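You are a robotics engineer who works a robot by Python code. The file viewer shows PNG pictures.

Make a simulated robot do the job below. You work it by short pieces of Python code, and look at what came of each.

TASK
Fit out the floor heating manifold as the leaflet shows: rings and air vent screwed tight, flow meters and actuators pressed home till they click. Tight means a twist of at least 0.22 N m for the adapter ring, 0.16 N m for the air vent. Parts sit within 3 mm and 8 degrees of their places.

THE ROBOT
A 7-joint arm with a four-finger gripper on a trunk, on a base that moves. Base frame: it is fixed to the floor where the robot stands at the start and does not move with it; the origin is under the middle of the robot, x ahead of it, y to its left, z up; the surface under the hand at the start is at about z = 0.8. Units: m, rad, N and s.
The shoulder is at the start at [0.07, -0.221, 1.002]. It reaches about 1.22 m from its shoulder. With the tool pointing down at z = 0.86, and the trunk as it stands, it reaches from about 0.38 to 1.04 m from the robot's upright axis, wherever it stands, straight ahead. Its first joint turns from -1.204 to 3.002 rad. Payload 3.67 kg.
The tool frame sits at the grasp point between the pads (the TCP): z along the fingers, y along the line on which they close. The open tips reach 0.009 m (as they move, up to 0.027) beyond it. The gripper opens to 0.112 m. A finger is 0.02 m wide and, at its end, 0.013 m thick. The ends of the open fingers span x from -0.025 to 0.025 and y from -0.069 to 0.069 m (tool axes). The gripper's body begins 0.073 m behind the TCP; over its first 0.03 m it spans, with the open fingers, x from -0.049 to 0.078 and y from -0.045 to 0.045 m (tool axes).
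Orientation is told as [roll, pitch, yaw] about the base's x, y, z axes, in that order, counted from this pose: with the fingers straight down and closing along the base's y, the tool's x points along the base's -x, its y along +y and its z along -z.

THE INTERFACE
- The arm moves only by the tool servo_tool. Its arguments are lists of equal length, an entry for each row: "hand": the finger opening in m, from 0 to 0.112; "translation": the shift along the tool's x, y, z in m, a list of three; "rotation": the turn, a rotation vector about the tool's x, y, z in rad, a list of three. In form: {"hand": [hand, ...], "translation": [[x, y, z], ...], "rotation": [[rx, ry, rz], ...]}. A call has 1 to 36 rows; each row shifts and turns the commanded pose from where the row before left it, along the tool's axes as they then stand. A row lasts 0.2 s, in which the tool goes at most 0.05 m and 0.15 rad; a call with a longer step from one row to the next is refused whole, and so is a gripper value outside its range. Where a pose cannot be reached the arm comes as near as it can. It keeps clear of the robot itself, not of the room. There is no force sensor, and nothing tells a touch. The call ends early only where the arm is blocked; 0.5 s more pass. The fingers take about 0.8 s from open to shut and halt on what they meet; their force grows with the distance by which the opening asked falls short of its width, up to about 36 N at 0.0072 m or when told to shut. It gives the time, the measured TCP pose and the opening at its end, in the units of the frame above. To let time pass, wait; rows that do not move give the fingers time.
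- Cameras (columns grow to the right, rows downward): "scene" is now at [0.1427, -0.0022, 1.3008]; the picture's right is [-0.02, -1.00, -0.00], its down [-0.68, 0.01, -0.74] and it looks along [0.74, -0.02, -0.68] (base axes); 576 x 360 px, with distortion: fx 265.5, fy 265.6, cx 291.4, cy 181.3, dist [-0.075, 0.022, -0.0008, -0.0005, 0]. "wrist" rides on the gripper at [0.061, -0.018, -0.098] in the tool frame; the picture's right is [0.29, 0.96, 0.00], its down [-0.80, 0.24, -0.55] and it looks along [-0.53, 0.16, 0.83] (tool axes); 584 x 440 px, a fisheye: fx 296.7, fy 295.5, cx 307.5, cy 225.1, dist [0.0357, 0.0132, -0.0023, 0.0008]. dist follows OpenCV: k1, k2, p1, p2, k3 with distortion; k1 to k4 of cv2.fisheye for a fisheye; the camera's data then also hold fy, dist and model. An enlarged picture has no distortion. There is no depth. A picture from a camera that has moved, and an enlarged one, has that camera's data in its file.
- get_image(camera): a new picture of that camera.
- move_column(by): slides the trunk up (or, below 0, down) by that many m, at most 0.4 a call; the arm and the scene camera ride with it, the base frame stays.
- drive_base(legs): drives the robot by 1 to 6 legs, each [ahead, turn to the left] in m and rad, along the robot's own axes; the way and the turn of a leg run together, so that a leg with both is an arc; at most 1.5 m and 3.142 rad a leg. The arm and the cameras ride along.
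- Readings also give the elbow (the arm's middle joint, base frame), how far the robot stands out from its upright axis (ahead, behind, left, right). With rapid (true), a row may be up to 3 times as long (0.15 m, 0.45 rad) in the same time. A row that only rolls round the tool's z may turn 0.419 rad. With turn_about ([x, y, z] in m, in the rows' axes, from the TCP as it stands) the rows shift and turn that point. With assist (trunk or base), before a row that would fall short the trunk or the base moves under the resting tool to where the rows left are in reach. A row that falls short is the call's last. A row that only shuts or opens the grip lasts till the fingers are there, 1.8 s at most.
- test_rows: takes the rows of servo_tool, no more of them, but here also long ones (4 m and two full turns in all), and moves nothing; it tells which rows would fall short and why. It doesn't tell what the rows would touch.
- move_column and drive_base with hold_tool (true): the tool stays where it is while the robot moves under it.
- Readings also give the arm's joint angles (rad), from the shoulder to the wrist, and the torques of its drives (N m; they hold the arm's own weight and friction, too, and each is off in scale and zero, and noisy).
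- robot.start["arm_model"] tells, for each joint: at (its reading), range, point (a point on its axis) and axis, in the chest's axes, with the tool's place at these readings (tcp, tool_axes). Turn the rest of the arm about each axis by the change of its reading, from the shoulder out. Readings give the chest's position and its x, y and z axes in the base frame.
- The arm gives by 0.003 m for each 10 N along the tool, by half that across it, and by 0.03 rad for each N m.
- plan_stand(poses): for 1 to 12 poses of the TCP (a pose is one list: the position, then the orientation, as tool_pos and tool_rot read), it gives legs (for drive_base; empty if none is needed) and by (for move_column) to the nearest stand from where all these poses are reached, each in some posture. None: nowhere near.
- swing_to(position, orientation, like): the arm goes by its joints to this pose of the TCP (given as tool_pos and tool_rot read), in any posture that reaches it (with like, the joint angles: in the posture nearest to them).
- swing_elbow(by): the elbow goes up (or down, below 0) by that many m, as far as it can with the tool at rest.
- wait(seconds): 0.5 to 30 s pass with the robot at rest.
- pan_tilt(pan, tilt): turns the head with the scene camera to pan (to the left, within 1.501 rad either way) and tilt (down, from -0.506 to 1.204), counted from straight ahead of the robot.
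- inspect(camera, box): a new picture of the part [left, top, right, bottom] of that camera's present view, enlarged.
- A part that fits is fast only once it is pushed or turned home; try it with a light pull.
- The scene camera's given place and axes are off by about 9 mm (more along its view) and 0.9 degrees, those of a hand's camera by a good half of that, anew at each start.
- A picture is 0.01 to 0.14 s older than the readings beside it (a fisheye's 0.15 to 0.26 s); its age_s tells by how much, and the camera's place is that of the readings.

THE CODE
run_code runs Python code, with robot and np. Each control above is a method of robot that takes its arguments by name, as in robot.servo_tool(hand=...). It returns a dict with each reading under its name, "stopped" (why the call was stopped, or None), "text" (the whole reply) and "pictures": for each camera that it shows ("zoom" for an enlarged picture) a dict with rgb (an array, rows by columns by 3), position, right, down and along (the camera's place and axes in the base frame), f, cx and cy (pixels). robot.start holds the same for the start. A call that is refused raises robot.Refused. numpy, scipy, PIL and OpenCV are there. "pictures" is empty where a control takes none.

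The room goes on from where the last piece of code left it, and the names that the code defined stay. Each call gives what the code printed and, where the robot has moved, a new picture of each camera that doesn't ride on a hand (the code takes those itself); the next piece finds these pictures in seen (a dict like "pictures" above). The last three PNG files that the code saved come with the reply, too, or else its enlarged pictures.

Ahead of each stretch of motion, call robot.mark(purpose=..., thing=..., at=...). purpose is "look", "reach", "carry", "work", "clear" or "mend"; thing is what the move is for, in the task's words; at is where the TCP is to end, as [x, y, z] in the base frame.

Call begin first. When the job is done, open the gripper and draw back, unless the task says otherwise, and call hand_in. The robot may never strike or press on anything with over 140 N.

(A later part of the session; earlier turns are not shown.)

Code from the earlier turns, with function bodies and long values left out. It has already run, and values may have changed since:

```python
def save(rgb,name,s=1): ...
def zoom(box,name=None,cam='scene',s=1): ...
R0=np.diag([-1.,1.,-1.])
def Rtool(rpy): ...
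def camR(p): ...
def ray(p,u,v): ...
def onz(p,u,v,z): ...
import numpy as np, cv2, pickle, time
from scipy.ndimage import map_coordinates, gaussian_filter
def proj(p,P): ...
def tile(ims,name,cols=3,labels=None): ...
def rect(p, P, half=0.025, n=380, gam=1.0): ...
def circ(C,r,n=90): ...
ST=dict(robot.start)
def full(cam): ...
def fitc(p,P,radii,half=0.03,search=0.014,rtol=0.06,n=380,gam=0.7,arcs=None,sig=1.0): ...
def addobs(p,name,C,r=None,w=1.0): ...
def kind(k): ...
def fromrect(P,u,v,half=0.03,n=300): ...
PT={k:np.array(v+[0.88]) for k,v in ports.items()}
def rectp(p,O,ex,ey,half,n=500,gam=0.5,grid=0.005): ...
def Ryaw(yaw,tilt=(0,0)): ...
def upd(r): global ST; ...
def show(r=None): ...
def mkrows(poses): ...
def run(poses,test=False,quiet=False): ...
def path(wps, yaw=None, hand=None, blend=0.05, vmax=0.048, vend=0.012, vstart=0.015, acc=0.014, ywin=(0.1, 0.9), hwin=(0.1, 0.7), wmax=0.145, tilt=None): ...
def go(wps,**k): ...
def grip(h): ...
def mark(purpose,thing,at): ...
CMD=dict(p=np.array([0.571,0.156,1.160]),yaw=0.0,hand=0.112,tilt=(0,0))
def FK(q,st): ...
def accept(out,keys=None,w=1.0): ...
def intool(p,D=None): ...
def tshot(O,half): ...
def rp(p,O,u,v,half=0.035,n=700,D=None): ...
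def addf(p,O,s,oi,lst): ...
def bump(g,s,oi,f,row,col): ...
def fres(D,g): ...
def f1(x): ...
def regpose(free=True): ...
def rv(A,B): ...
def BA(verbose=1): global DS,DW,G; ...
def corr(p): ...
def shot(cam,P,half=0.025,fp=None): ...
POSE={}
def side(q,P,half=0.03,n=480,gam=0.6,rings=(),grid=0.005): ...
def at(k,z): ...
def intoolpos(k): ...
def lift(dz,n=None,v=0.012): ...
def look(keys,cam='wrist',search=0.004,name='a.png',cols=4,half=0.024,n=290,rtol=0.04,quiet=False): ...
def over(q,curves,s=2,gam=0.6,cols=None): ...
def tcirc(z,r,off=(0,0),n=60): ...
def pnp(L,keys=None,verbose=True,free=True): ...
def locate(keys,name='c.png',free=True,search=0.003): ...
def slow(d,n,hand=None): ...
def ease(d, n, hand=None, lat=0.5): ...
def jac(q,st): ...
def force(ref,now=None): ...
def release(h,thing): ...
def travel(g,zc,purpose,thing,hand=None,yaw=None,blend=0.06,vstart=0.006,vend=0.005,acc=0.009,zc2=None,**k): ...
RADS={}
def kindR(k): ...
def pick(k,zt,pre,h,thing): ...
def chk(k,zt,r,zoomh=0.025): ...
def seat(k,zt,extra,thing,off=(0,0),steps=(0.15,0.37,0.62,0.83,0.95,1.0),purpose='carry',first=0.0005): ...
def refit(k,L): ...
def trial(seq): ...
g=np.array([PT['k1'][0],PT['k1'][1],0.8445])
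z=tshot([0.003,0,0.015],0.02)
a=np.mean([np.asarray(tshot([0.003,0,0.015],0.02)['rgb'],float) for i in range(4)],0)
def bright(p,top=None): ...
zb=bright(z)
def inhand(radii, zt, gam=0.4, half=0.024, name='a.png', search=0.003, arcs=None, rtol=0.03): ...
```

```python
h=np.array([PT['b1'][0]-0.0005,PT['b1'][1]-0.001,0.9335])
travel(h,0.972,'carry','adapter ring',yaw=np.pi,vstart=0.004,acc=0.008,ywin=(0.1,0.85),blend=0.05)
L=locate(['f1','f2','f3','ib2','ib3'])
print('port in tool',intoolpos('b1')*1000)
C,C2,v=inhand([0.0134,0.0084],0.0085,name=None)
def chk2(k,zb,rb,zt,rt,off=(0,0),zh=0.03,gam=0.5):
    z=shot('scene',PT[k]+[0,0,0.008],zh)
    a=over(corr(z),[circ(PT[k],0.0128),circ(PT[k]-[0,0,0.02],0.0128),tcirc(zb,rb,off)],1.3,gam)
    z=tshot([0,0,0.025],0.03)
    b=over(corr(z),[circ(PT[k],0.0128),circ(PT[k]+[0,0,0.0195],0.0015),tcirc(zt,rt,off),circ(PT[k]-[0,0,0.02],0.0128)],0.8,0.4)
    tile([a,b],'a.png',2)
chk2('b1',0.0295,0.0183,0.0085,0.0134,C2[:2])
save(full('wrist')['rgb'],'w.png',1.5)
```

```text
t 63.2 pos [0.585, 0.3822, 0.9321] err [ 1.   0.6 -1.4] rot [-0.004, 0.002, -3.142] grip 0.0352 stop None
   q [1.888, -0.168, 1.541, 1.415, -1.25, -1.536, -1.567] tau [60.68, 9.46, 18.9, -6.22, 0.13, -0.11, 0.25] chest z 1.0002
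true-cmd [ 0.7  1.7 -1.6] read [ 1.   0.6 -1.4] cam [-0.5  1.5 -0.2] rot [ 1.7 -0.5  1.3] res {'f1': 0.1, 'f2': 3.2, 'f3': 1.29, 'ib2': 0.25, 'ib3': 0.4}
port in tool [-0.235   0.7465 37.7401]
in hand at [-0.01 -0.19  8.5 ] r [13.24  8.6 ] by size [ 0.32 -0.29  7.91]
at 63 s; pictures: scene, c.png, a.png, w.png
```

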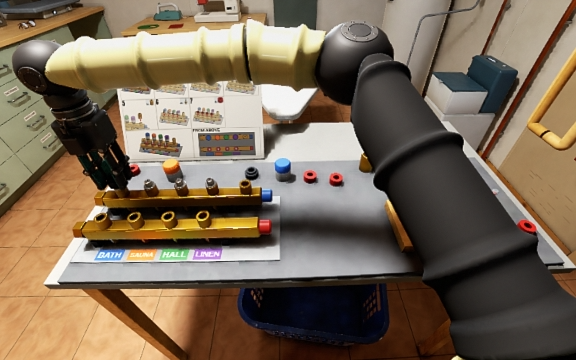

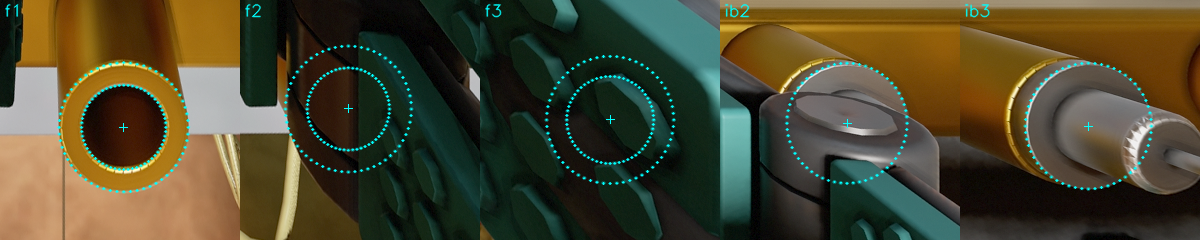

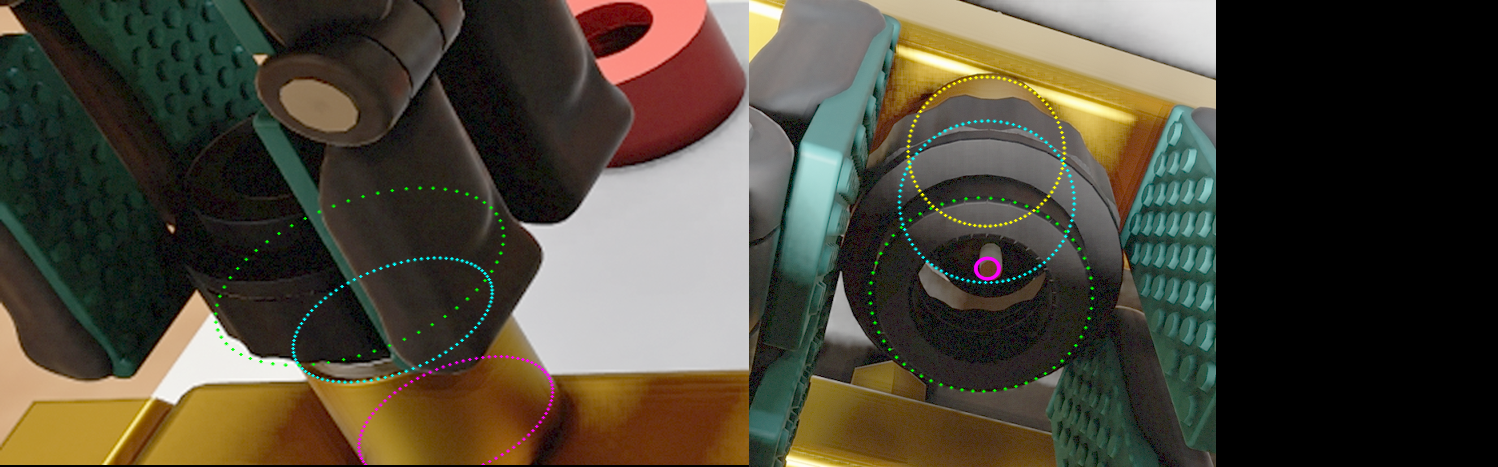

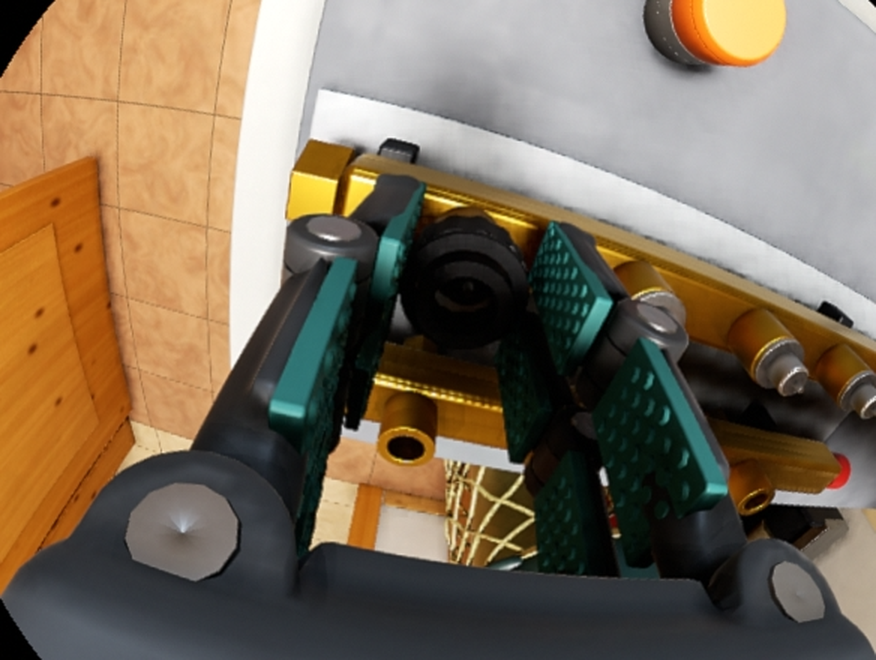

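```python
ref=seat('b1',0.027,0.0,'adapter ring',off=(0.00015,-0.0002),steps=(0.3,0.7,1.0))
z0=CMD['p'][2]
for i in range(6):
    F=force(ref)
    if F[2]>5: break
    run(slow([0,0,-0.0018],1),quiet=True); print(round((z0-CMD['p'][2])*1000,1),force(ref),ST['tool_pos'],ST['joint torques'][6])
L=locate(['f1','ib3','ib2'],free=False); print('port in tool',intoolpos('b1')*1000)
C,C2,v=inhand([0.0134,0.0084],0.0085,name=None)
chk2('b1',0.0295,0.0183,0.0085,0.0134,C2[:2])
```

```text
seat corr [ -0.4  -0.9 -10.7]
t 64.3 pos [0.5853, 0.3823, 0.9204] err [ 1.7  1.6 -2.4] rot [-0.002, 0.0, -3.142] grip 0.0352 stop None
   q [1.881, -0.168, 1.525, 1.426, -1.255, -1.52, -1.564] tau [60.73, 10.32, 18.26, -8.22, -0.55, -0.48, 0.21] chest z 1.0002
force [-3.   1.2 -0.1]
1.8 [-1.3  0.5  6.8] [0.5852, 0.3822, 0.9204] 0.21
true-cmd [ 0.1  1.7 -1.7] read [ 1.6  1.5 -0.6] cam [-0.4  0.4 -1.3] rot [ 1.4 -3.2  0.3] res {'f1': 0.32, 'ib3': 0.52, 'ib2': 0.16}
port in tool [ 0.7255 -0.1487 25.0409]
in hand at [-0.07 -0.58  8.5 ] r [13.35  8.49] by size [ 0.12 -0.64  8.14]
at 66 s; pictures: scene, c.png, a.png
```

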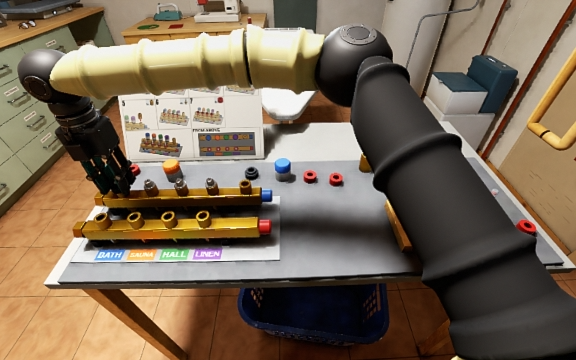

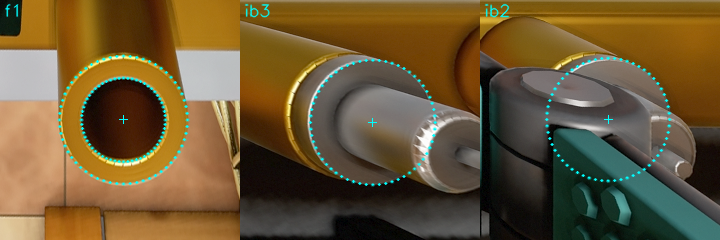

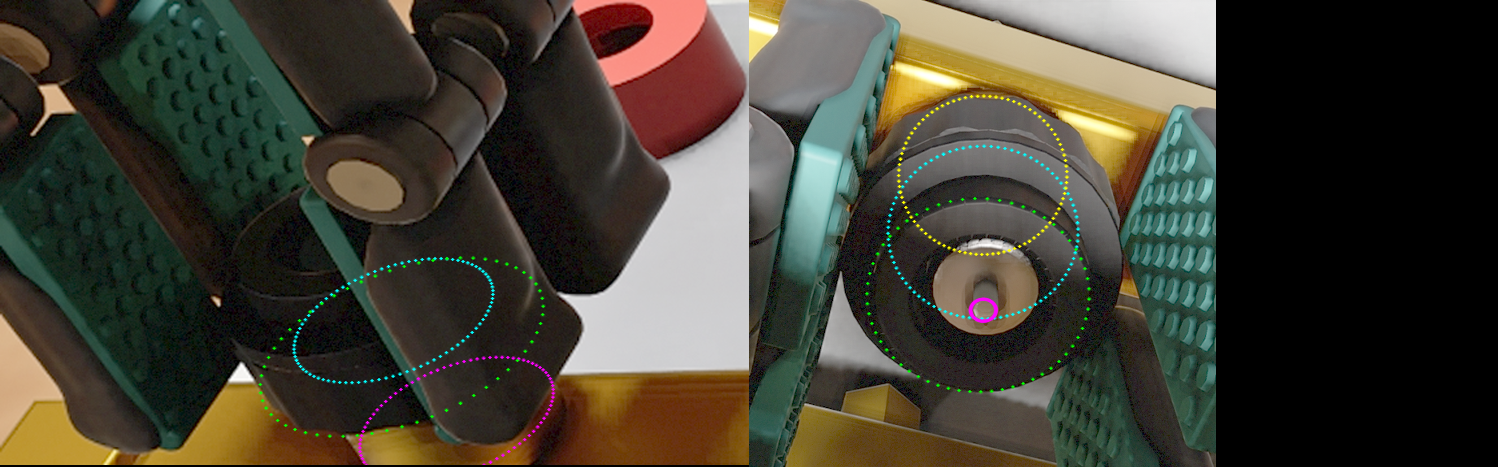

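```python
REF=ref
mark('work','adapter ring',CMD['p']-[0,0,0.003])
def turn(da,dz,n):
    p=CMD['p'].copy(); y=CMD['yaw']
    return run([(p+[0,0,dz*(i+1)/n],y-da*(i+1)/n,CMD['hand']) for i in range(n)],quiet=True)
y0=CMD['yaw']; F=force(REF)
for i in range(5):
    dz=-0.0003 if F[2]>4 else -0.001
    if F[2]>12: dz=0
    turn(0.43,dz,3); F=force(REF)
    print(round(np.degrees(y0-CMD['yaw'])),'cmdz',round(CMD['p'][2],4),'F',F,ST['tool_pos'],'yawerr',round(((ST['tool_rot'][2]-CMD['yaw']+np.pi)%(2*np.pi)-np.pi),3),'t7',ST['joint torques'][6],'q7',ST['joint angles'][6],ST['grip_width'])
    if ST['joint torques'][6]>0.62: break
regpose(False)
z=tshot([0,0,0.012],0.025); save(255*(z['rgb']/255.)**0.45,'a.png',1.3)
z=shot('scene',PT['b1']+[0,0,0.008],0.03); save(255*(z['rgb']/255.)**0.5,'b.png',1.5)
```

```text
25 cmdz 0.9207 F [-3.2  2.   7.7] [0.5853, 0.3822, 0.9203] yawerr -0.001 t7 0.15 q7 -1.141 0.0352
49 cmdz 0.9204 F [-4.8  3.1  2.1] [0.5853, 0.3822, 0.9202] yawerr 0.0 t7 0.25 q7 -0.724 0.0352
74 cmdz 0.9194 F [-3.1  1.2  6.1] [0.5853, 0.3822, 0.92] yawerr -0.002 t7 0.28 q7 -0.312 0.0352
99 cmdz 0.9191 F [-4.   1.1  6.7] [0.5852, 0.3822, 0.9199] yawerr 0.004 t7 0.25 q7 0.094 0.0352
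123 cmdz 0.9188 F [-4.1  5.1  7.1] [0.5841, 0.3821, 0.9196] yawerr -0.004 t7 0.32 q7 0.508 0.0352
at 71 s; pictures: scene, a.png, b.png
```

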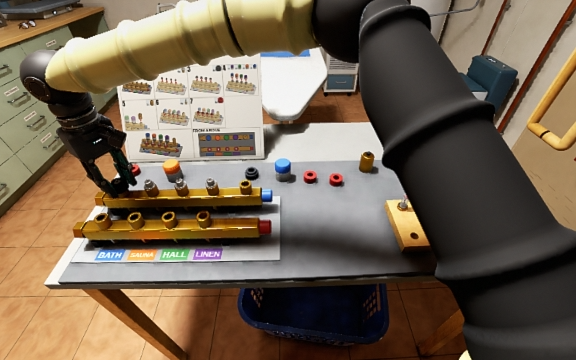

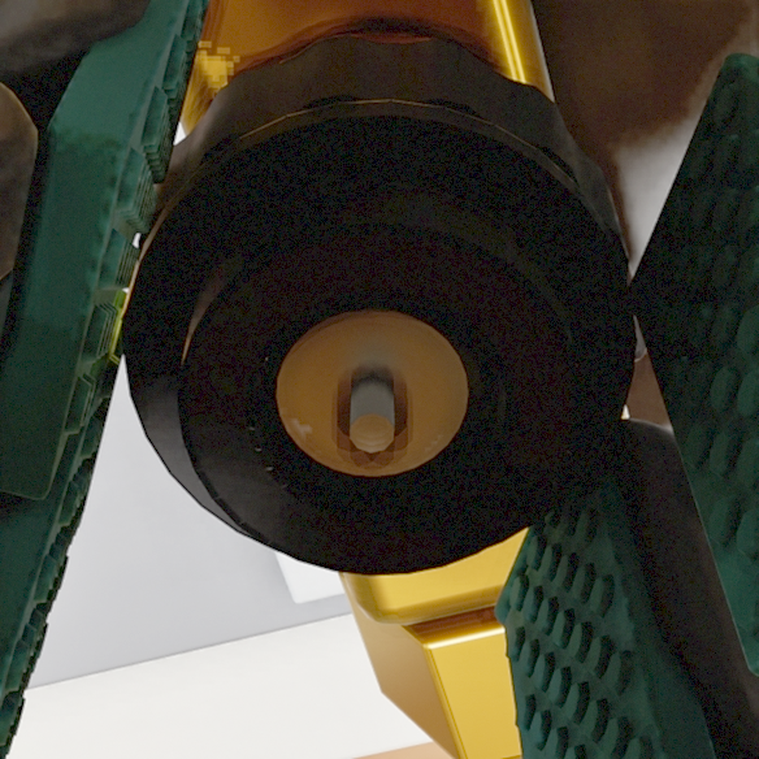

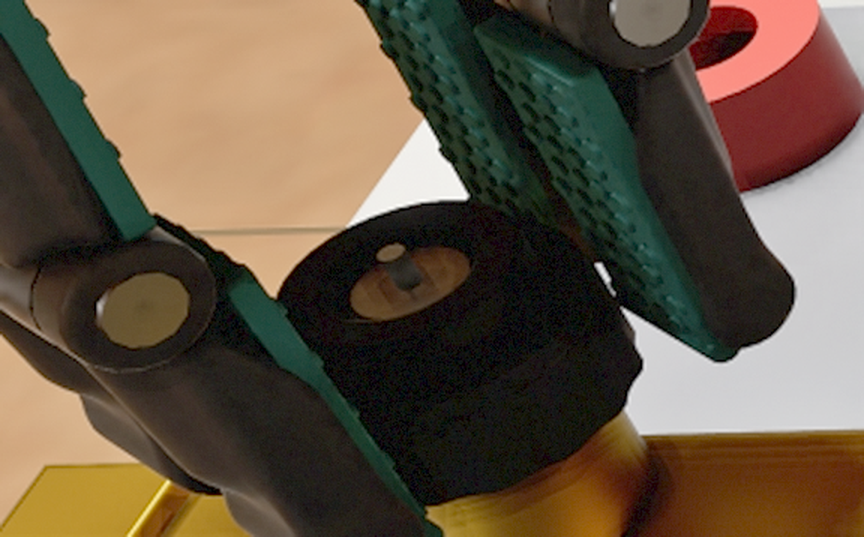

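```python
def screwlog():
    F=force(REF)
    print(round(np.degrees(y0-CMD['yaw'])),'cmdz',round(CMD['p'][2],4),'F',F,ST['tool_pos'],'yawerr',round(((ST['tool_rot'][2]-CMD['yaw']+np.pi)%(2*np.pi)-np.pi),3),'t7',ST['joint torques'][6],'q7',ST['joint angles'][6],ST['grip_width'])
for i in range(5):
    turn(0.43,-0.00015,3); screwlog()
    if ST['joint torques'][6]>0.62 or ST['joint torques'][6]<-0.1: break
print(ST['text'])
```

```text
148 cmdz 0.9186 F [-4.3  3.6  7.3] [0.584, 0.3821, 0.9195] yawerr 0.001 t7 0.27 q7 0.906 0.0352
172 cmdz 0.9185 F [-7.3  6.3  5.2] [0.5841, 0.3821, 0.9193] yawerr 0.001 t7 0.29 q7 1.286 0.0352
197 cmdz 0.9183 F [-8.7  5.   2.2] [0.5841, 0.3821, 0.9192] yawerr -0.003 t7 0.27 q7 1.676 0.0352
222 cmdz 0.9182 F [-9.8  7.1  3.9] [0.5844, 0.3815, 0.9194] yawerr -0.001 t7 0.25 q7 2.051 0.0352
246 cmdz 0.918 F [-4.7  4.2  4.7] [0.5843, 0.3815, 0.9193] yawerr -0.004 t7 0.36 q7 2.459 0.0352
time: 75.8
tool_pos: [0.5843, 0.3815, 0.9193]
tool_rot: [0.003, 0.005, -1.162]
grip_width: 0.0352
joint angles: [2.318, -0.288, 1.063, 1.431, -0.651, -1.119, 2.459]
joint torques: [47.15, 19.56, 8.23, -10.51, 0.63, -0.72, 0.36]
elbow: [0.4405, -0.0421, 1.3194]
joints allow a turn about the tool's z of: [0.0, -5.76]
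trunk travel left (down, up): [-0.45, 0.39]
robot x, y, heading: [-0.002, -0.0044, 0.001]
stands out: [0.639, 0.28, 0.454, 0.305]
chest position: [0.0003, -0.0005, 1.0016]
chest axes: [[1.0, -0.0002, 0.0002], [0.0002, 1.0, -0.0001], [-0.0002, 0.0001, 1.0]]
head pan, tilt: [-0.023, 0.742]
at 76 s; pictures: scene
```

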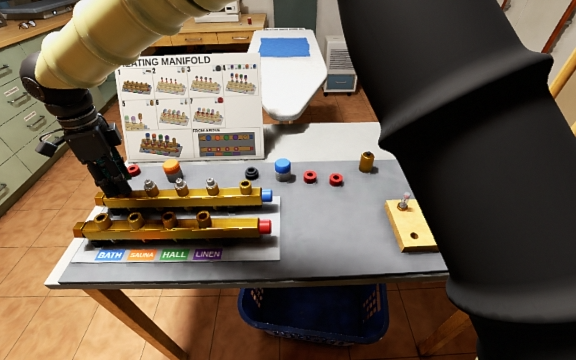

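```python
regpose(False)
z=tshot([0,0,0.012],0.025); save(255*(z['rgb']/255.)**0.45,'a.png',1.3)
z=shot('scene',PT['b1']+[0,0,0.008],0.03); save(255*(z['rgb']/255.)**0.5,'b.png',1.5)
inhand([0.0134,0.0084],0.0085,name=None)
for da in (0.2,0.4,0.5,0.7):
    print(da,run([(CMD['p'],CMD['yaw']-da*(i+1)/5,CMD['hand']) for i in range(5)],test=True)['text'])
```

```text
in hand at [0.1  0.02 8.5 ] r [13.41  8.45] by size [ 0.29 -0.04  8.16]
0.2 every row is in reach
0.4 every row is in reach
0.5 every row is in reach
0.7 would fall short: row 5 (row 5: the arm would meet the robot's body; short by 0.001 m and 0.14 rad; another posture of the arm reaches the last pose; with assist the robot looks for a place from which the rows are in reach)
at 76 s; pictures: scene, a.png, b.png
```

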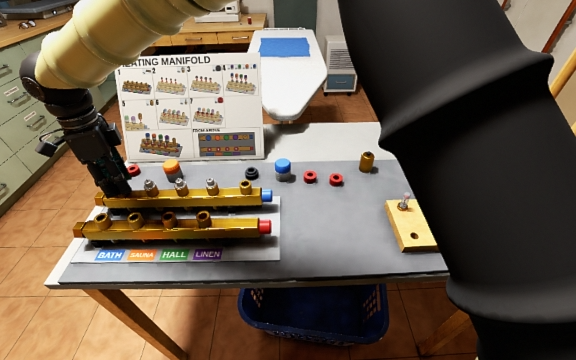

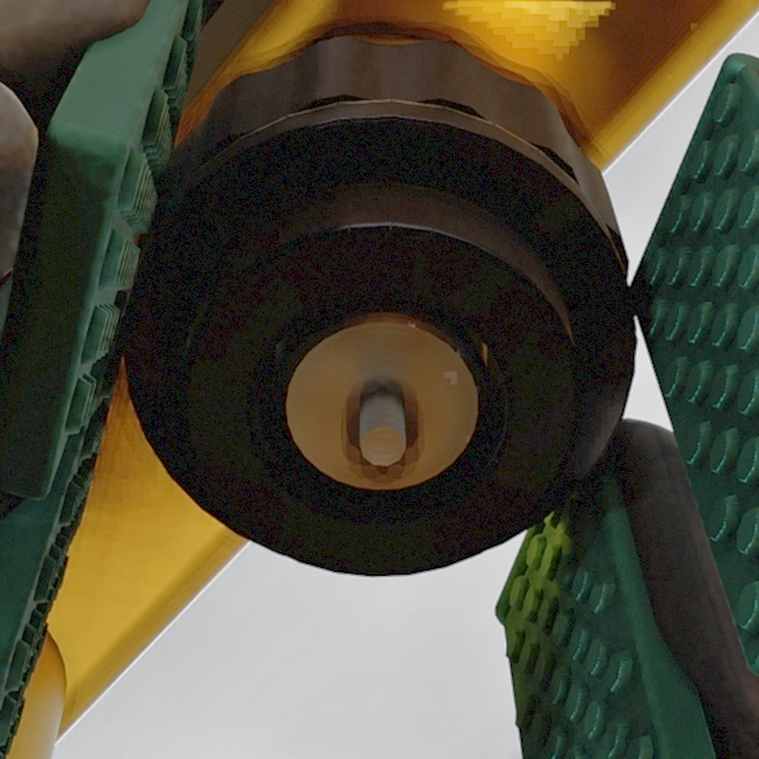

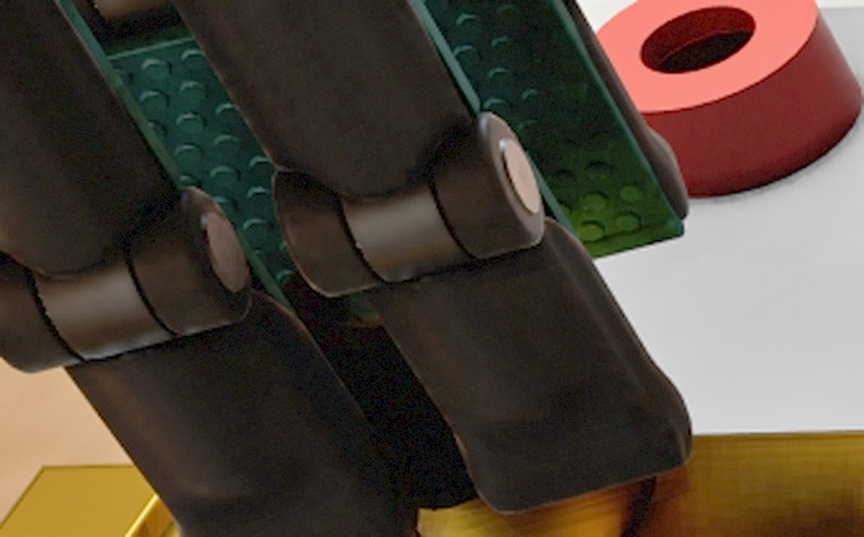

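```python
turn(0.45,-0.00015,4); screwlog()
```

```text
272 cmdz 0.9179 F [-6.   5.3  2.2] [0.5843, 0.3816, 0.9192] yawerr -0.001 t7 0.3 q7 2.892 0.0352
at 77 s; pictures: scene
```

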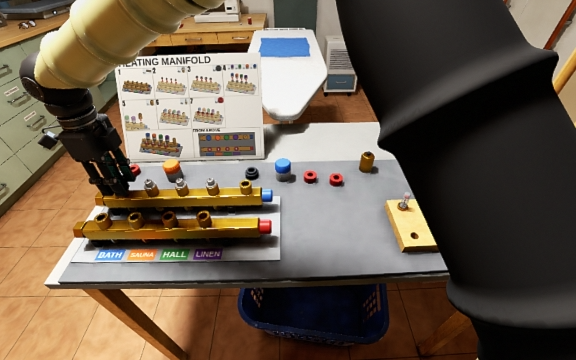

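```python
def roll(y1,hand=None,step=0.41):
    y=CMD['yaw']; n=int(np.ceil(abs(y1-y)/step))+1
    w=np.ones(n); w[0]=w[-1]=0.5; s=np.cumsum(w)/w.sum()
    return [(CMD['p'].copy(),y+(y1-y)*a,CMD['hand'] if hand is None else hand) for a in s]
ps=[(CMD['p'].copy(),CMD['yaw'],0.047)]+roll(4.3,0.047)
print(run(ps,test=True)['text'])
mark('work','adapter ring',CMD['p'])
run(ps)
regpose()
C,C2,v=inhand([0.0134,0.0084],0.0085)
```

```text
every row is in reach
t 81.4 pos [0.5837, 0.3827, 0.9167] err [ 0.1  2.  -1.2] rot [0.0, 0.001, -1.984] grip 0.0467 stop None
   q [1.768, -0.169, 1.635, 1.428, -1.382, -1.627, -2.691] tau [61.68, 6.16, 19.53, -3.89, -0.07, 0.01, 0.32] chest z 1.0035
in hand at [1.81 1.93 8.5 ] r [13.81  8.66] by size [3.41 1.37 5.52]
at 81 s; pictures: scene, a.png
```

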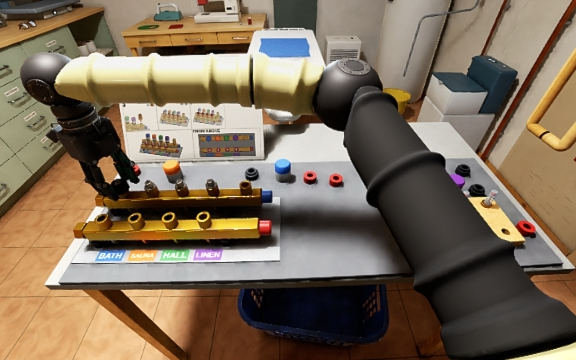

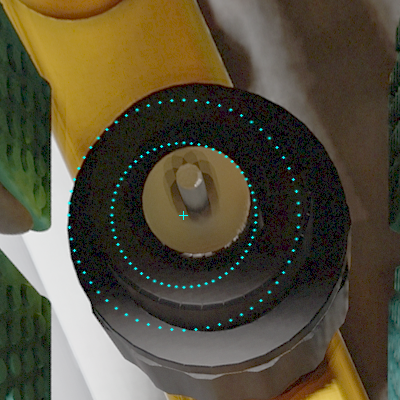

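```python
for i in (1,2,3,4):
    PT['hb%d'%i]=PT['b%d'%i]+[0,0,0.0145]; RADS['hb%d'%i]=[0.0066]
L=locate(['hb1','hb2','f1','ib2','hb3'],search=0.004)
print({k:np.round(L[k][3]*1000,2) for k in L})
print('port in tool',intoolpos('b1')*1000)
z=tshot([0,0,0.012],0.025); P=POSE[ST['time']]
zb=bright(z,40)
rt=PT['b1']+[0,0,0.0152]
save(over(corr(zb),[circ(rt,0.0134),circ(rt,0.0084),circ(rt-[0,0,0.007],0.018),circ(PT['hb1'],0.0066)],1.6,0.7),'a.png')
save(full('wrist')['rgb'],'w.png',1.3)
```

```text
true-cmd [ 0.7  1.9 -0.8] read [ 0.1  2.  -1.2] cam [ 0.8  1.  -0.4] rot [ 2.9 -0.4  0.7] res {'hb1': 0.23, 'hb2': 0.37, 'f1': 0.5, 'ib2': 0.07, 'hb3': 0.16}
{'hb1': array([6.52]), 'hb2': array([6.34]), 'f1': array([12.43,  8.33]), 'ib2': array([12.47]), 'hb3': array([6.34])}
port in tool [ 0.0224  0.2237 22.9186]
at 81 s; pictures: c.png, a.png, w.png
```

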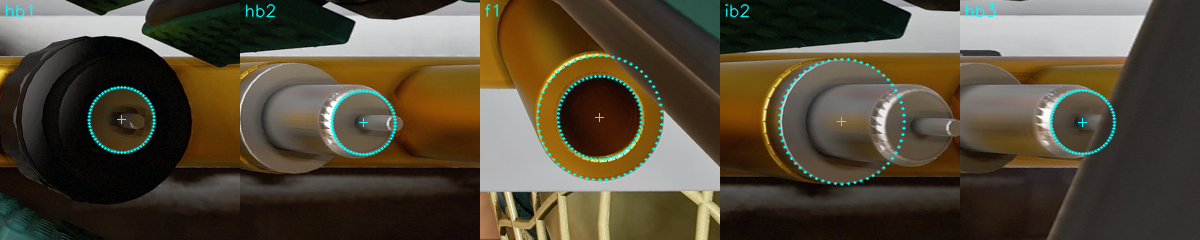

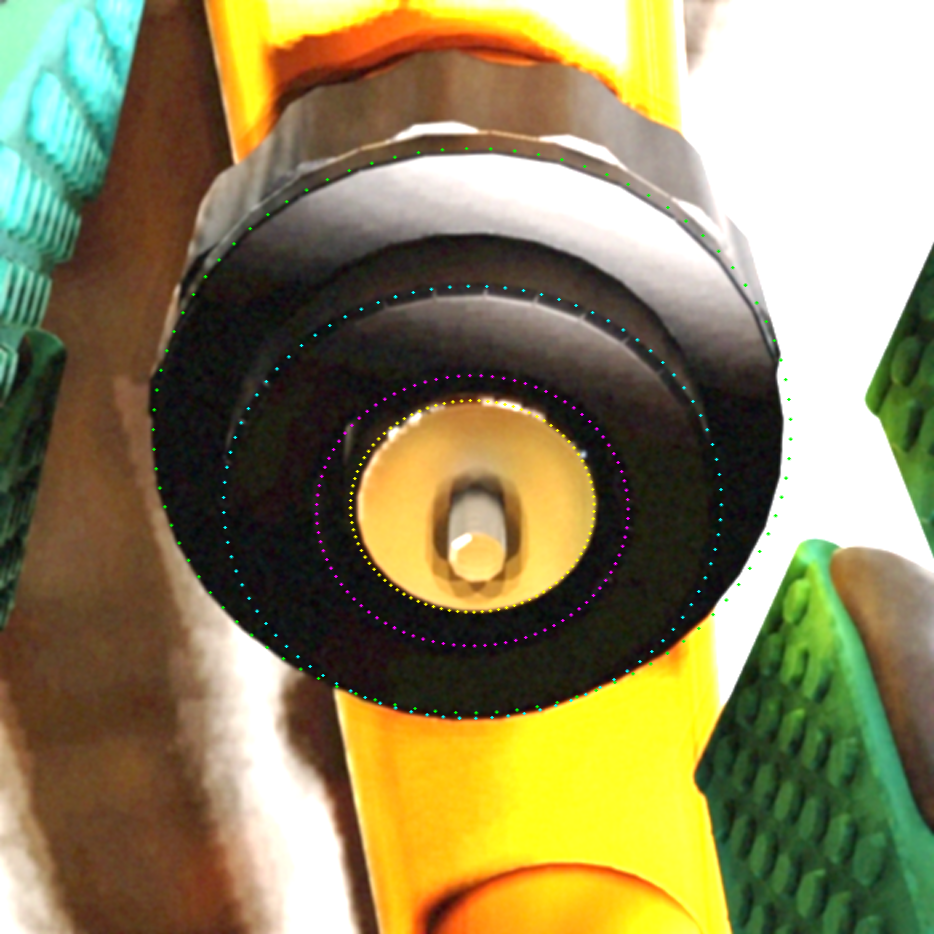

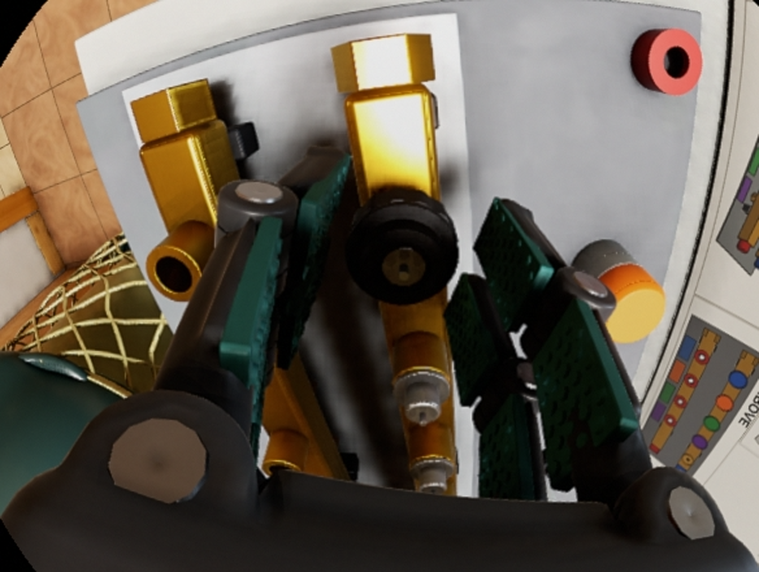

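```python
REF=ST
run([(CMD['p'].copy(),CMD['yaw'],0.031)]); print(force(REF))
y0=CMD['yaw']+np.radians(272)
for i in range(13):
    turn(0.43,-0.00014-(0.0006 if i==0 else 0),3); screwlog()
    if ST['joint torques'][6]>0.5 or ST['joint torques'][6]<0.05: break
```

```text
t 82.1 pos [0.5838, 0.3828, 0.9165] err [ 0.2  2.1 -1.4] rot [-0.003, 0.003, -1.981] grip 0.0336 stop None
   q [1.768, -0.169, 1.635, 1.428, -1.382, -1.627, -2.693] tau [61.6, 6.5, 19.46, -4.08, -0.13, -0.17, 0.36] chest z 1.0035
[-0.3  0.7 -0. ]
297 cmdz 0.9171 F [0.3 2.2 1.5] [0.584, 0.3827, 0.9164] yawerr -0.001 t7 0.29 q7 -2.265 0.0336
321 cmdz 0.917 F [-1.1  4.1 -0.1] [0.584, 0.3825, 0.9163] yawerr 0.001 t7 0.2 q7 -1.841 0.0336
346 cmdz 0.9168 F [-0.4  3.3  0.4] [0.584, 0.3824, 0.9162] yawerr -0.003 t7 0.24 q7 -1.414 0.0336
371 cmdz 0.9167 F [2.8 0.6 0.6] [0.584, 0.3828, 0.9172] yawerr -0.002 t7 0.23 q7 -0.993 0.0336
395 cmdz 0.9166 F [2.4 0.7 0.9] [0.5839, 0.3827, 0.9171] yawerr -0.003 t7 0.23 q7 -0.572 0.0336
420 cmdz 0.9164 F [-3.2 -0.6  1.3] [0.5838, 0.3827, 0.917] yawerr 0.001 t7 0.31 q7 -0.159 0.0336
444 cmdz 0.9163 F [ 1.5  1.1 -2.6] [0.5836, 0.3827, 0.9169] yawerr 0.001 t7 0.32 q7 0.264 0.0336
469 cmdz 0.9161 F [ 0.1  2.9 -3.6] [0.5836, 0.3828, 0.9168] yawerr 0.003 t7 0.28 q7 0.667 0.0336
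494 cmdz 0.916 F [ 0.1  2.1 -6.1] [0.5827, 0.3807, 0.9163] yawerr -0.001 t7 0.39 q7 1.082 0.0336
518 cmdz 0.9159 F [-4.7  4.1 -4.2] [0.5828, 0.3808, 0.9162] yawerr 0.002 t7 0.24 q7 1.473 0.0336
543 cmdz 0.9157 F [-9.7  4.6 -5.9] [0.583, 0.3808, 0.9162] yawerr 0.001 t7 0.33 q7 1.866 0.0336
568 cmdz 0.9156 F [-10.3   4.6  -6.7] [0.583, 0.3808, 0.9161] yawerr -0.001 t7 0.27 q7 2.26 0.0336
592 cmdz 0.9154 F [-9.2  4.8 -7.5] [0.5831, 0.3808, 0.916] yawerr -0.001 t7 0.34 q7 2.628 0.0336
at 94 s; pictures: scene
```

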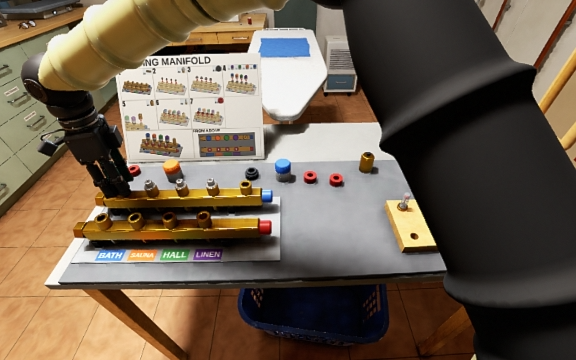

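```python
L=locate(['hb1','hb2','f1','ib2','hb3','orange','r1'],search=0.004,free=False)
print('port in tool',intoolpos('b1')*1000)
z=tshot([0,0,0.012],0.025); zb=bright(z,40)
rt=PT['b1']+[0,0,0.0140]
save(over(corr(zb),[circ(rt,0.0134),circ(rt,0.0084),circ(rt-[0,0,0.007],0.018),circ(PT['hb1'],0.0066)],1.6,0.7),'a.png')
z=shot('scene',PT['b1']+[0,0,0.008],0.03); save(255*(z['rgb']/255.)**0.5,'b.png',1.5)
```

```text
true-cmd [-0.6 -0.4  0.5] read [-0.5  0.1  0.6] cam [0.2 0.6 1.7] rot [1.7 2.8 0.7] res {'hb1': 2.71, 'hb2': 5.11, 'f1': 2.05, 'ib2': 4.42, 'hb3': 2.82, 'orange': 5.1, 'r1': 0.12}
port in tool [ 1.7561  2.1143 21.7419]
at 94 s; pictures: c.png, a.png, b.png
```

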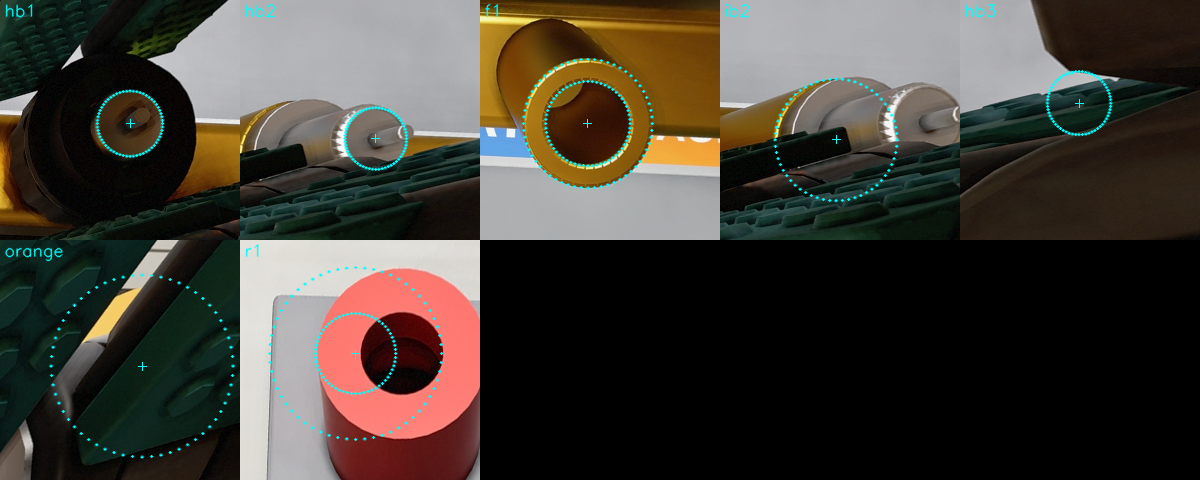

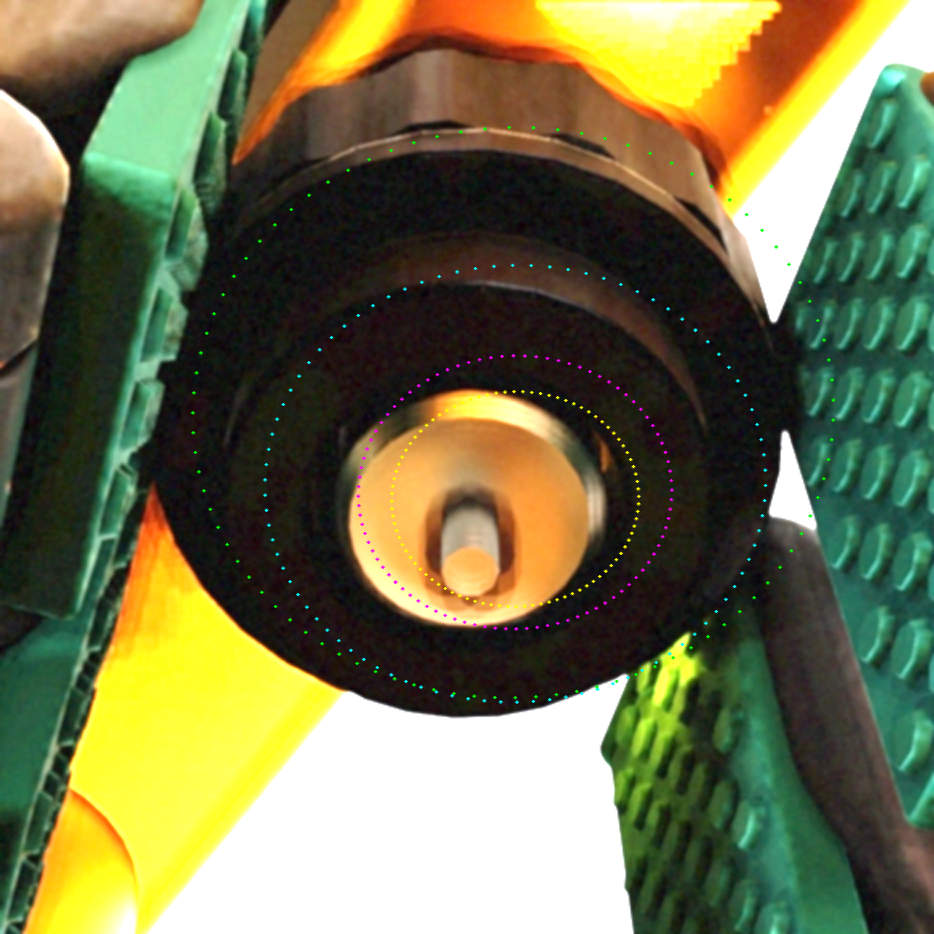

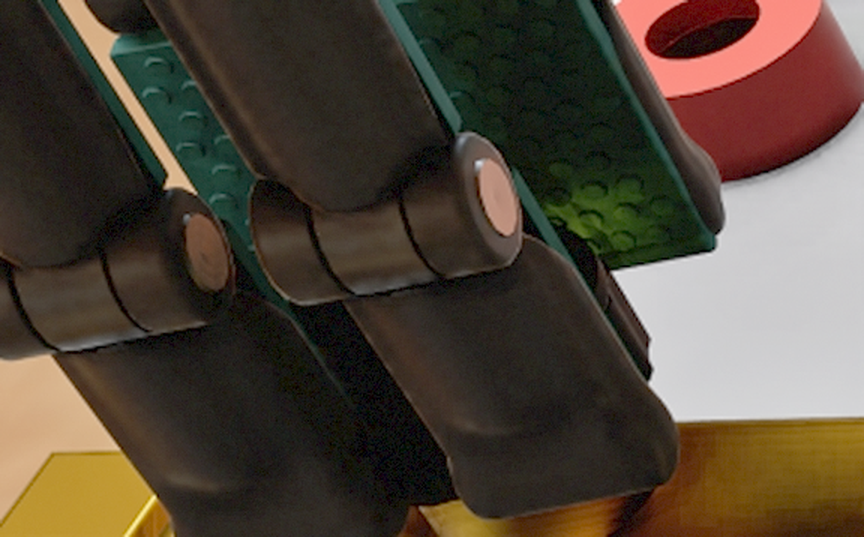

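```python
print(full('wrist')['age_s'])
upd(robot.wait(seconds=0.5)); show()
P=regpose(False); P['p']=(P['rp']+P['kp'])/2
L=look(['hb1','hb2','f1','r1'],search=0.011,n=240)
LS=look(['f1','f2','f3','f4','b5','r1','k2','r2'],cam='scene',name='c.png',n=240)
```

```text
0.172
t 94.8 pos [0.5831, 0.3808, 0.916] err [-0.5  0.1  0.6] rot [-0.003, 0.001, -1.291] grip 0.0336 stop None
   q [2.267, -0.269, 1.108, 1.428, -0.726, -1.157, 2.63] tau [56.05, 23.89, 10.64, -14.92, -0.34, -0.83, 0.32] chest z 1.0038
hb1 d [-0.71 -2.08] r [6.5]
hb2 d [-1.07 -2.85] r [6.26]
f1 d [-0.86 -1.43] r [12.86  8.44]
r1 d [-0.9  -1.84] r [17.02  8.24]
f1 d [ 0.12 -0.1 ] r [12.88  8.41]
f2 d [ 0.25 -0.13] r [12.86  8.53]
f3 d [ 0.08 -0.04] r [12.86  8.51]
f4 d [ 0.06 -0.27] r [12.9   8.58]
b5 d [-0.13  0.01] r [12.91  8.55]
r1 d [ 0.08 -0.1 ] r [16.96  8.2 ]
k2 d [0.31 0.12] r [13.45  8.5 ]
r2 d [-0.02 -0.07] r [17.   8.2]
at 95 s; pictures: scene, a.png, c.png
```

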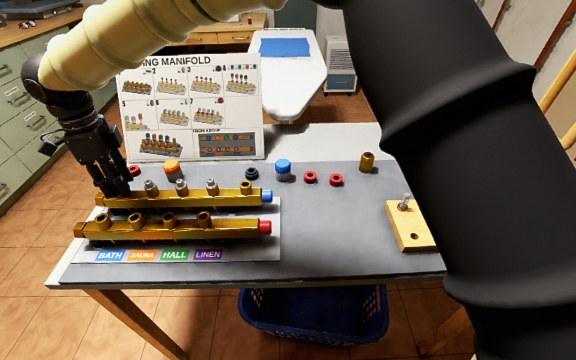

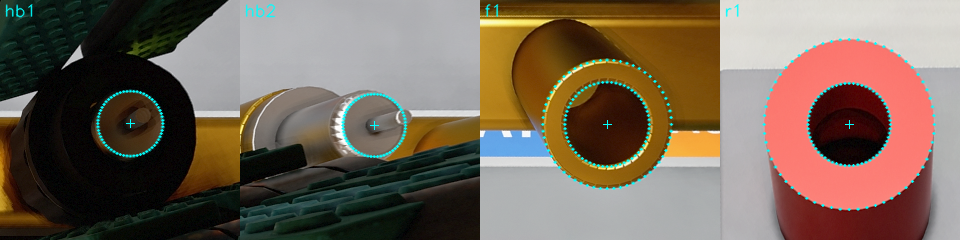

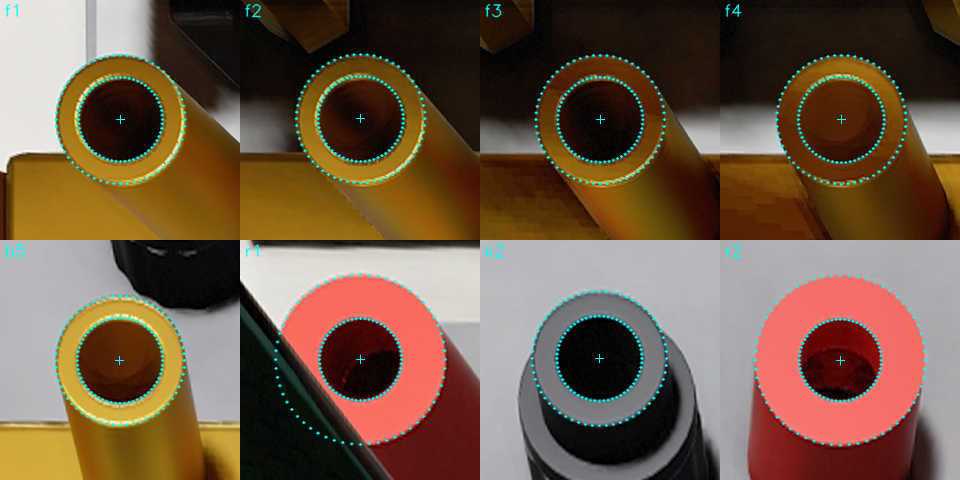

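```python
def locate(keys,name='c.png',free=True,search=0.0035):
    upd(robot.wait(seconds=0.5))
    P=regpose(free); P['p']=(P['rp']+P['kp'])/2
    L=look(keys,search=search,name=name,quiet=True,n=240,cols=5); pnp(L,free=free); return L
run([(CMD['p'].copy(),CMD['yaw'],0.047)]+roll(4.3,0.047))
L=locate(['hb1','hb2','f1','ib2','hb3','r1','orange'])
print('port in tool',intoolpos('b1')*1000)
z=tshot([0,0,0.012],0.025); zb=bright(z,40)
rt=PT['b1']+[0,0,0.0139]
save(over(corr(zb),[circ(rt,0.0134),circ(rt,0.0084),circ(rt-[0,0,0.007],0.018),circ(PT['hb1'],0.0066)],1.6,0.7),'a.png')
```

```text
t 98.8 pos [0.5848, 0.382, 0.9169] err [1.2 1.3 1.5] rot [0.001, 0.001, -1.977] grip 0.047 stop None
   q [1.765, -0.168, 1.639, 1.429, -1.386, -1.634, -2.695] tau [62.44, 5.93, 18.79, -3.86, 0.13, -0.03, 0.38] chest z 1.0032
true-cmd [1.  1.7 1.7] read [1.2 1.3 1.4] cam [-0.9 -0.6  1.5] rot [ 0. -1.  2.] res {'hb1': 0.61, 'hb2': 0.3, 'f1': 0.78, 'ib2': 0.1, 'hb3': 0.38, 'r1': 0.18, 'orange': 0.24}
port in tool [ 0.1875 -0.2316 22.9165]
at 99 s; pictures: scene, c.png, a.png
```

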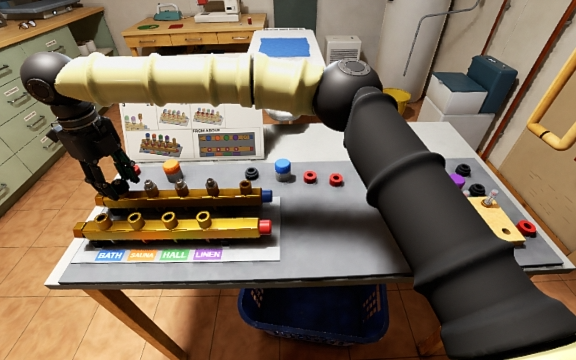

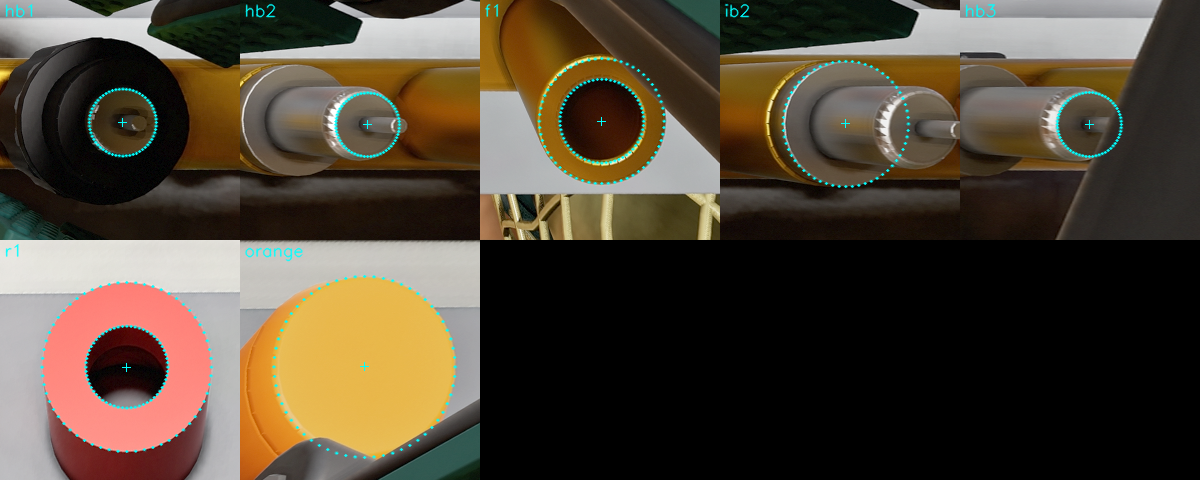

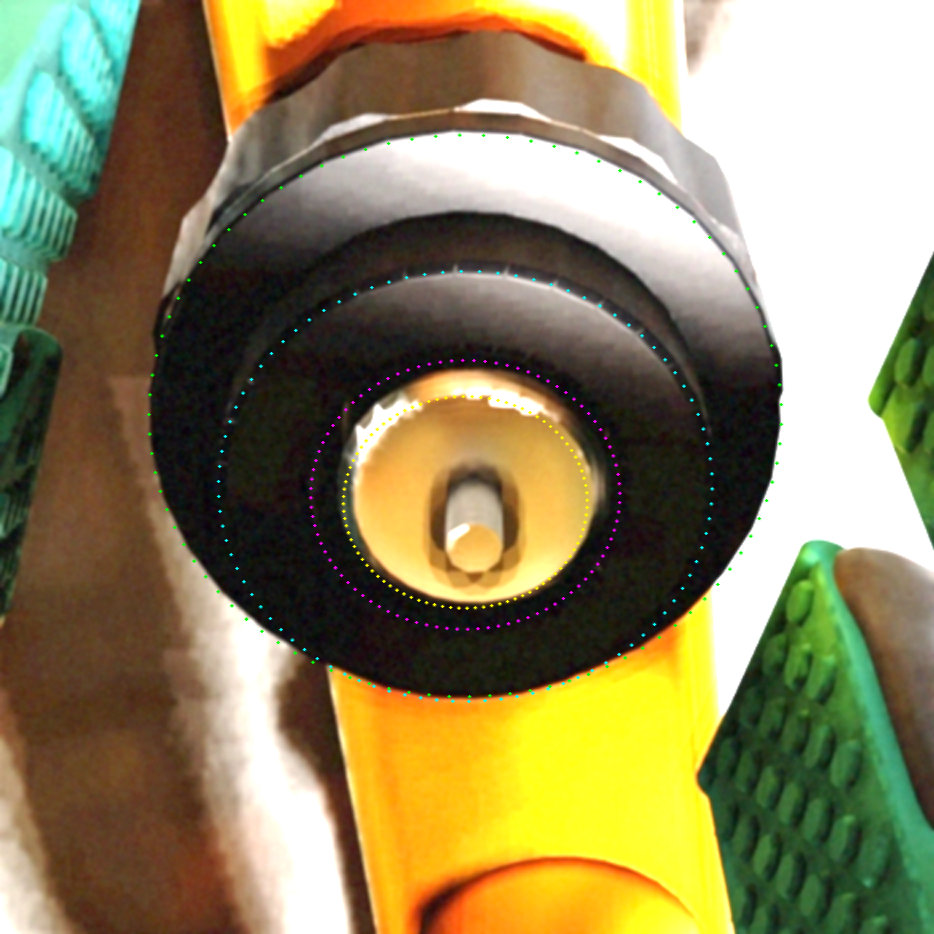

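```python
REF=ST
run([(CMD['p'].copy(),CMD['yaw'],0.030)]); print(force(REF))
y0=CMD['yaw']+np.radians(592)
for i in range(13):
    turn(0.43,-0.00012-(0.0006 if i==0 else 0),3); screwlog()
    if ST['joint torques'][6]>0.5 or ST['joint torques'][6]<0.05: break
```

```text
t 100.1 pos [0.5847, 0.3821, 0.9168] err [1.1 1.4 1.4] rot [0.0, 0.0, -1.98] grip 0.0344 stop None
   q [1.765, -0.168, 1.639, 1.429, -1.386, -1.632, -2.693] tau [61.42, 6.17, 19.07, -4.6, -0.21, -0.08, 0.3] chest z 1.0032
[-1.3 -0.2  0.3]
617 cmdz 0.9147 F [-0.5  1.2  2.8] [0.5844, 0.3822, 0.9167] yawerr 0.002 t7 0.26 q7 -2.267 0.0344
641 cmdz 0.9146 F [-6.5 -1.3  6.4] [0.5843, 0.3824, 0.9166] yawerr 0.004 t7 0.11 q7 -1.843 0.0344
666 cmdz 0.9145 F [-3.   0.6  9.1] [0.5832, 0.3821, 0.9171] yawerr 0.006 t7 0.24 q7 -1.419 0.0344
691 cmdz 0.9144 F [-5.1  1.6  0.5] [0.5833, 0.3823, 0.9169] yawerr 0.004 t7 0.34 q7 -0.997 0.0344
715 cmdz 0.9142 F [-2.1  2.9  2.7] [0.5836, 0.3824, 0.9168] yawerr 0.002 t7 0.27 q7 -0.578 0.0341
740 cmdz 0.9141 F [-1.9  3.4 -1.7] [0.5837, 0.3824, 0.9167] yawerr 0.007 t7 0.34 q7 -0.159 0.0341
764 cmdz 0.914 F [-3.5  4.2  1.4] [0.5842, 0.3817, 0.9154] yawerr 0.003 t7 0.18 q7 0.255 0.0341
789 cmdz 0.9139 F [-3.2  3.9 -1.6] [0.5843, 0.3817, 0.9153] yawerr 0.005 t7 0.22 q7 0.67 0.0341
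814 cmdz 0.9138 F [-5.3  2.1 -0.9] [0.5844, 0.3816, 0.9152] yawerr 0.0 t7 0.37 q7 1.08 0.0341
838 cmdz 0.9136 F [-1.8  3.8  0.6] [0.5843, 0.3814, 0.9151] yawerr 0.006 t7 0.3 q7 1.478 0.0341
863 cmdz 0.9135 F [-5.5  2.1 -7.3] [0.5844, 0.3813, 0.9149] yawerr 0.006 t7 0.26 q7 1.874 0.0341
888 cmdz 0.9134 F [-2.8  0.4 -5.4] [0.5843, 0.3812, 0.9149] yawerr 0.0 t7 0.3 q7 2.265 0.0341
912 cmdz 0.9133 F [-3.8  1.1 -7. ] [0.5846, 0.3802, 0.916] yawerr 0.003 t7 0.31 q7 2.648 0.0341
at 112 s; pictures: scene
```

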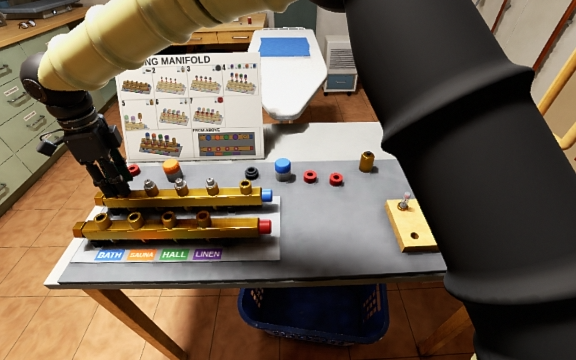

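```python
L=locate(['hb1','hb2','f1','r1'],free=False)
print('port in tool',intoolpos('b1')*1000)
z=tshot([0,0,0.012],0.025); zb=bright(z,40)
rt=PT['b1']+[0,0,0.0126]
save(over(corr(zb),[circ(rt,0.0134),circ(rt,0.0084),circ(rt-[0,0,0.007],0.018),circ(PT['hb1'],0.0066)],1.6,0.7),'a.png')
zoom([200,72,232,92],'b.png',s=1.5)
```

```text
true-cmd [0.9 1.7 2.3] read [ 1.  -0.5  2.8] cam [-0.9 -0.2  1.6] rot [ 5.8 -3.4  2.4] res {'hb1': 0.42, 'hb2': 0.51, 'f1': 0.39, 'r1': 0.25}
port in tool [ 0.1262 -0.0345 21.4165]
at 113 s; pictures: scene, c.png, a.png, b.png
```

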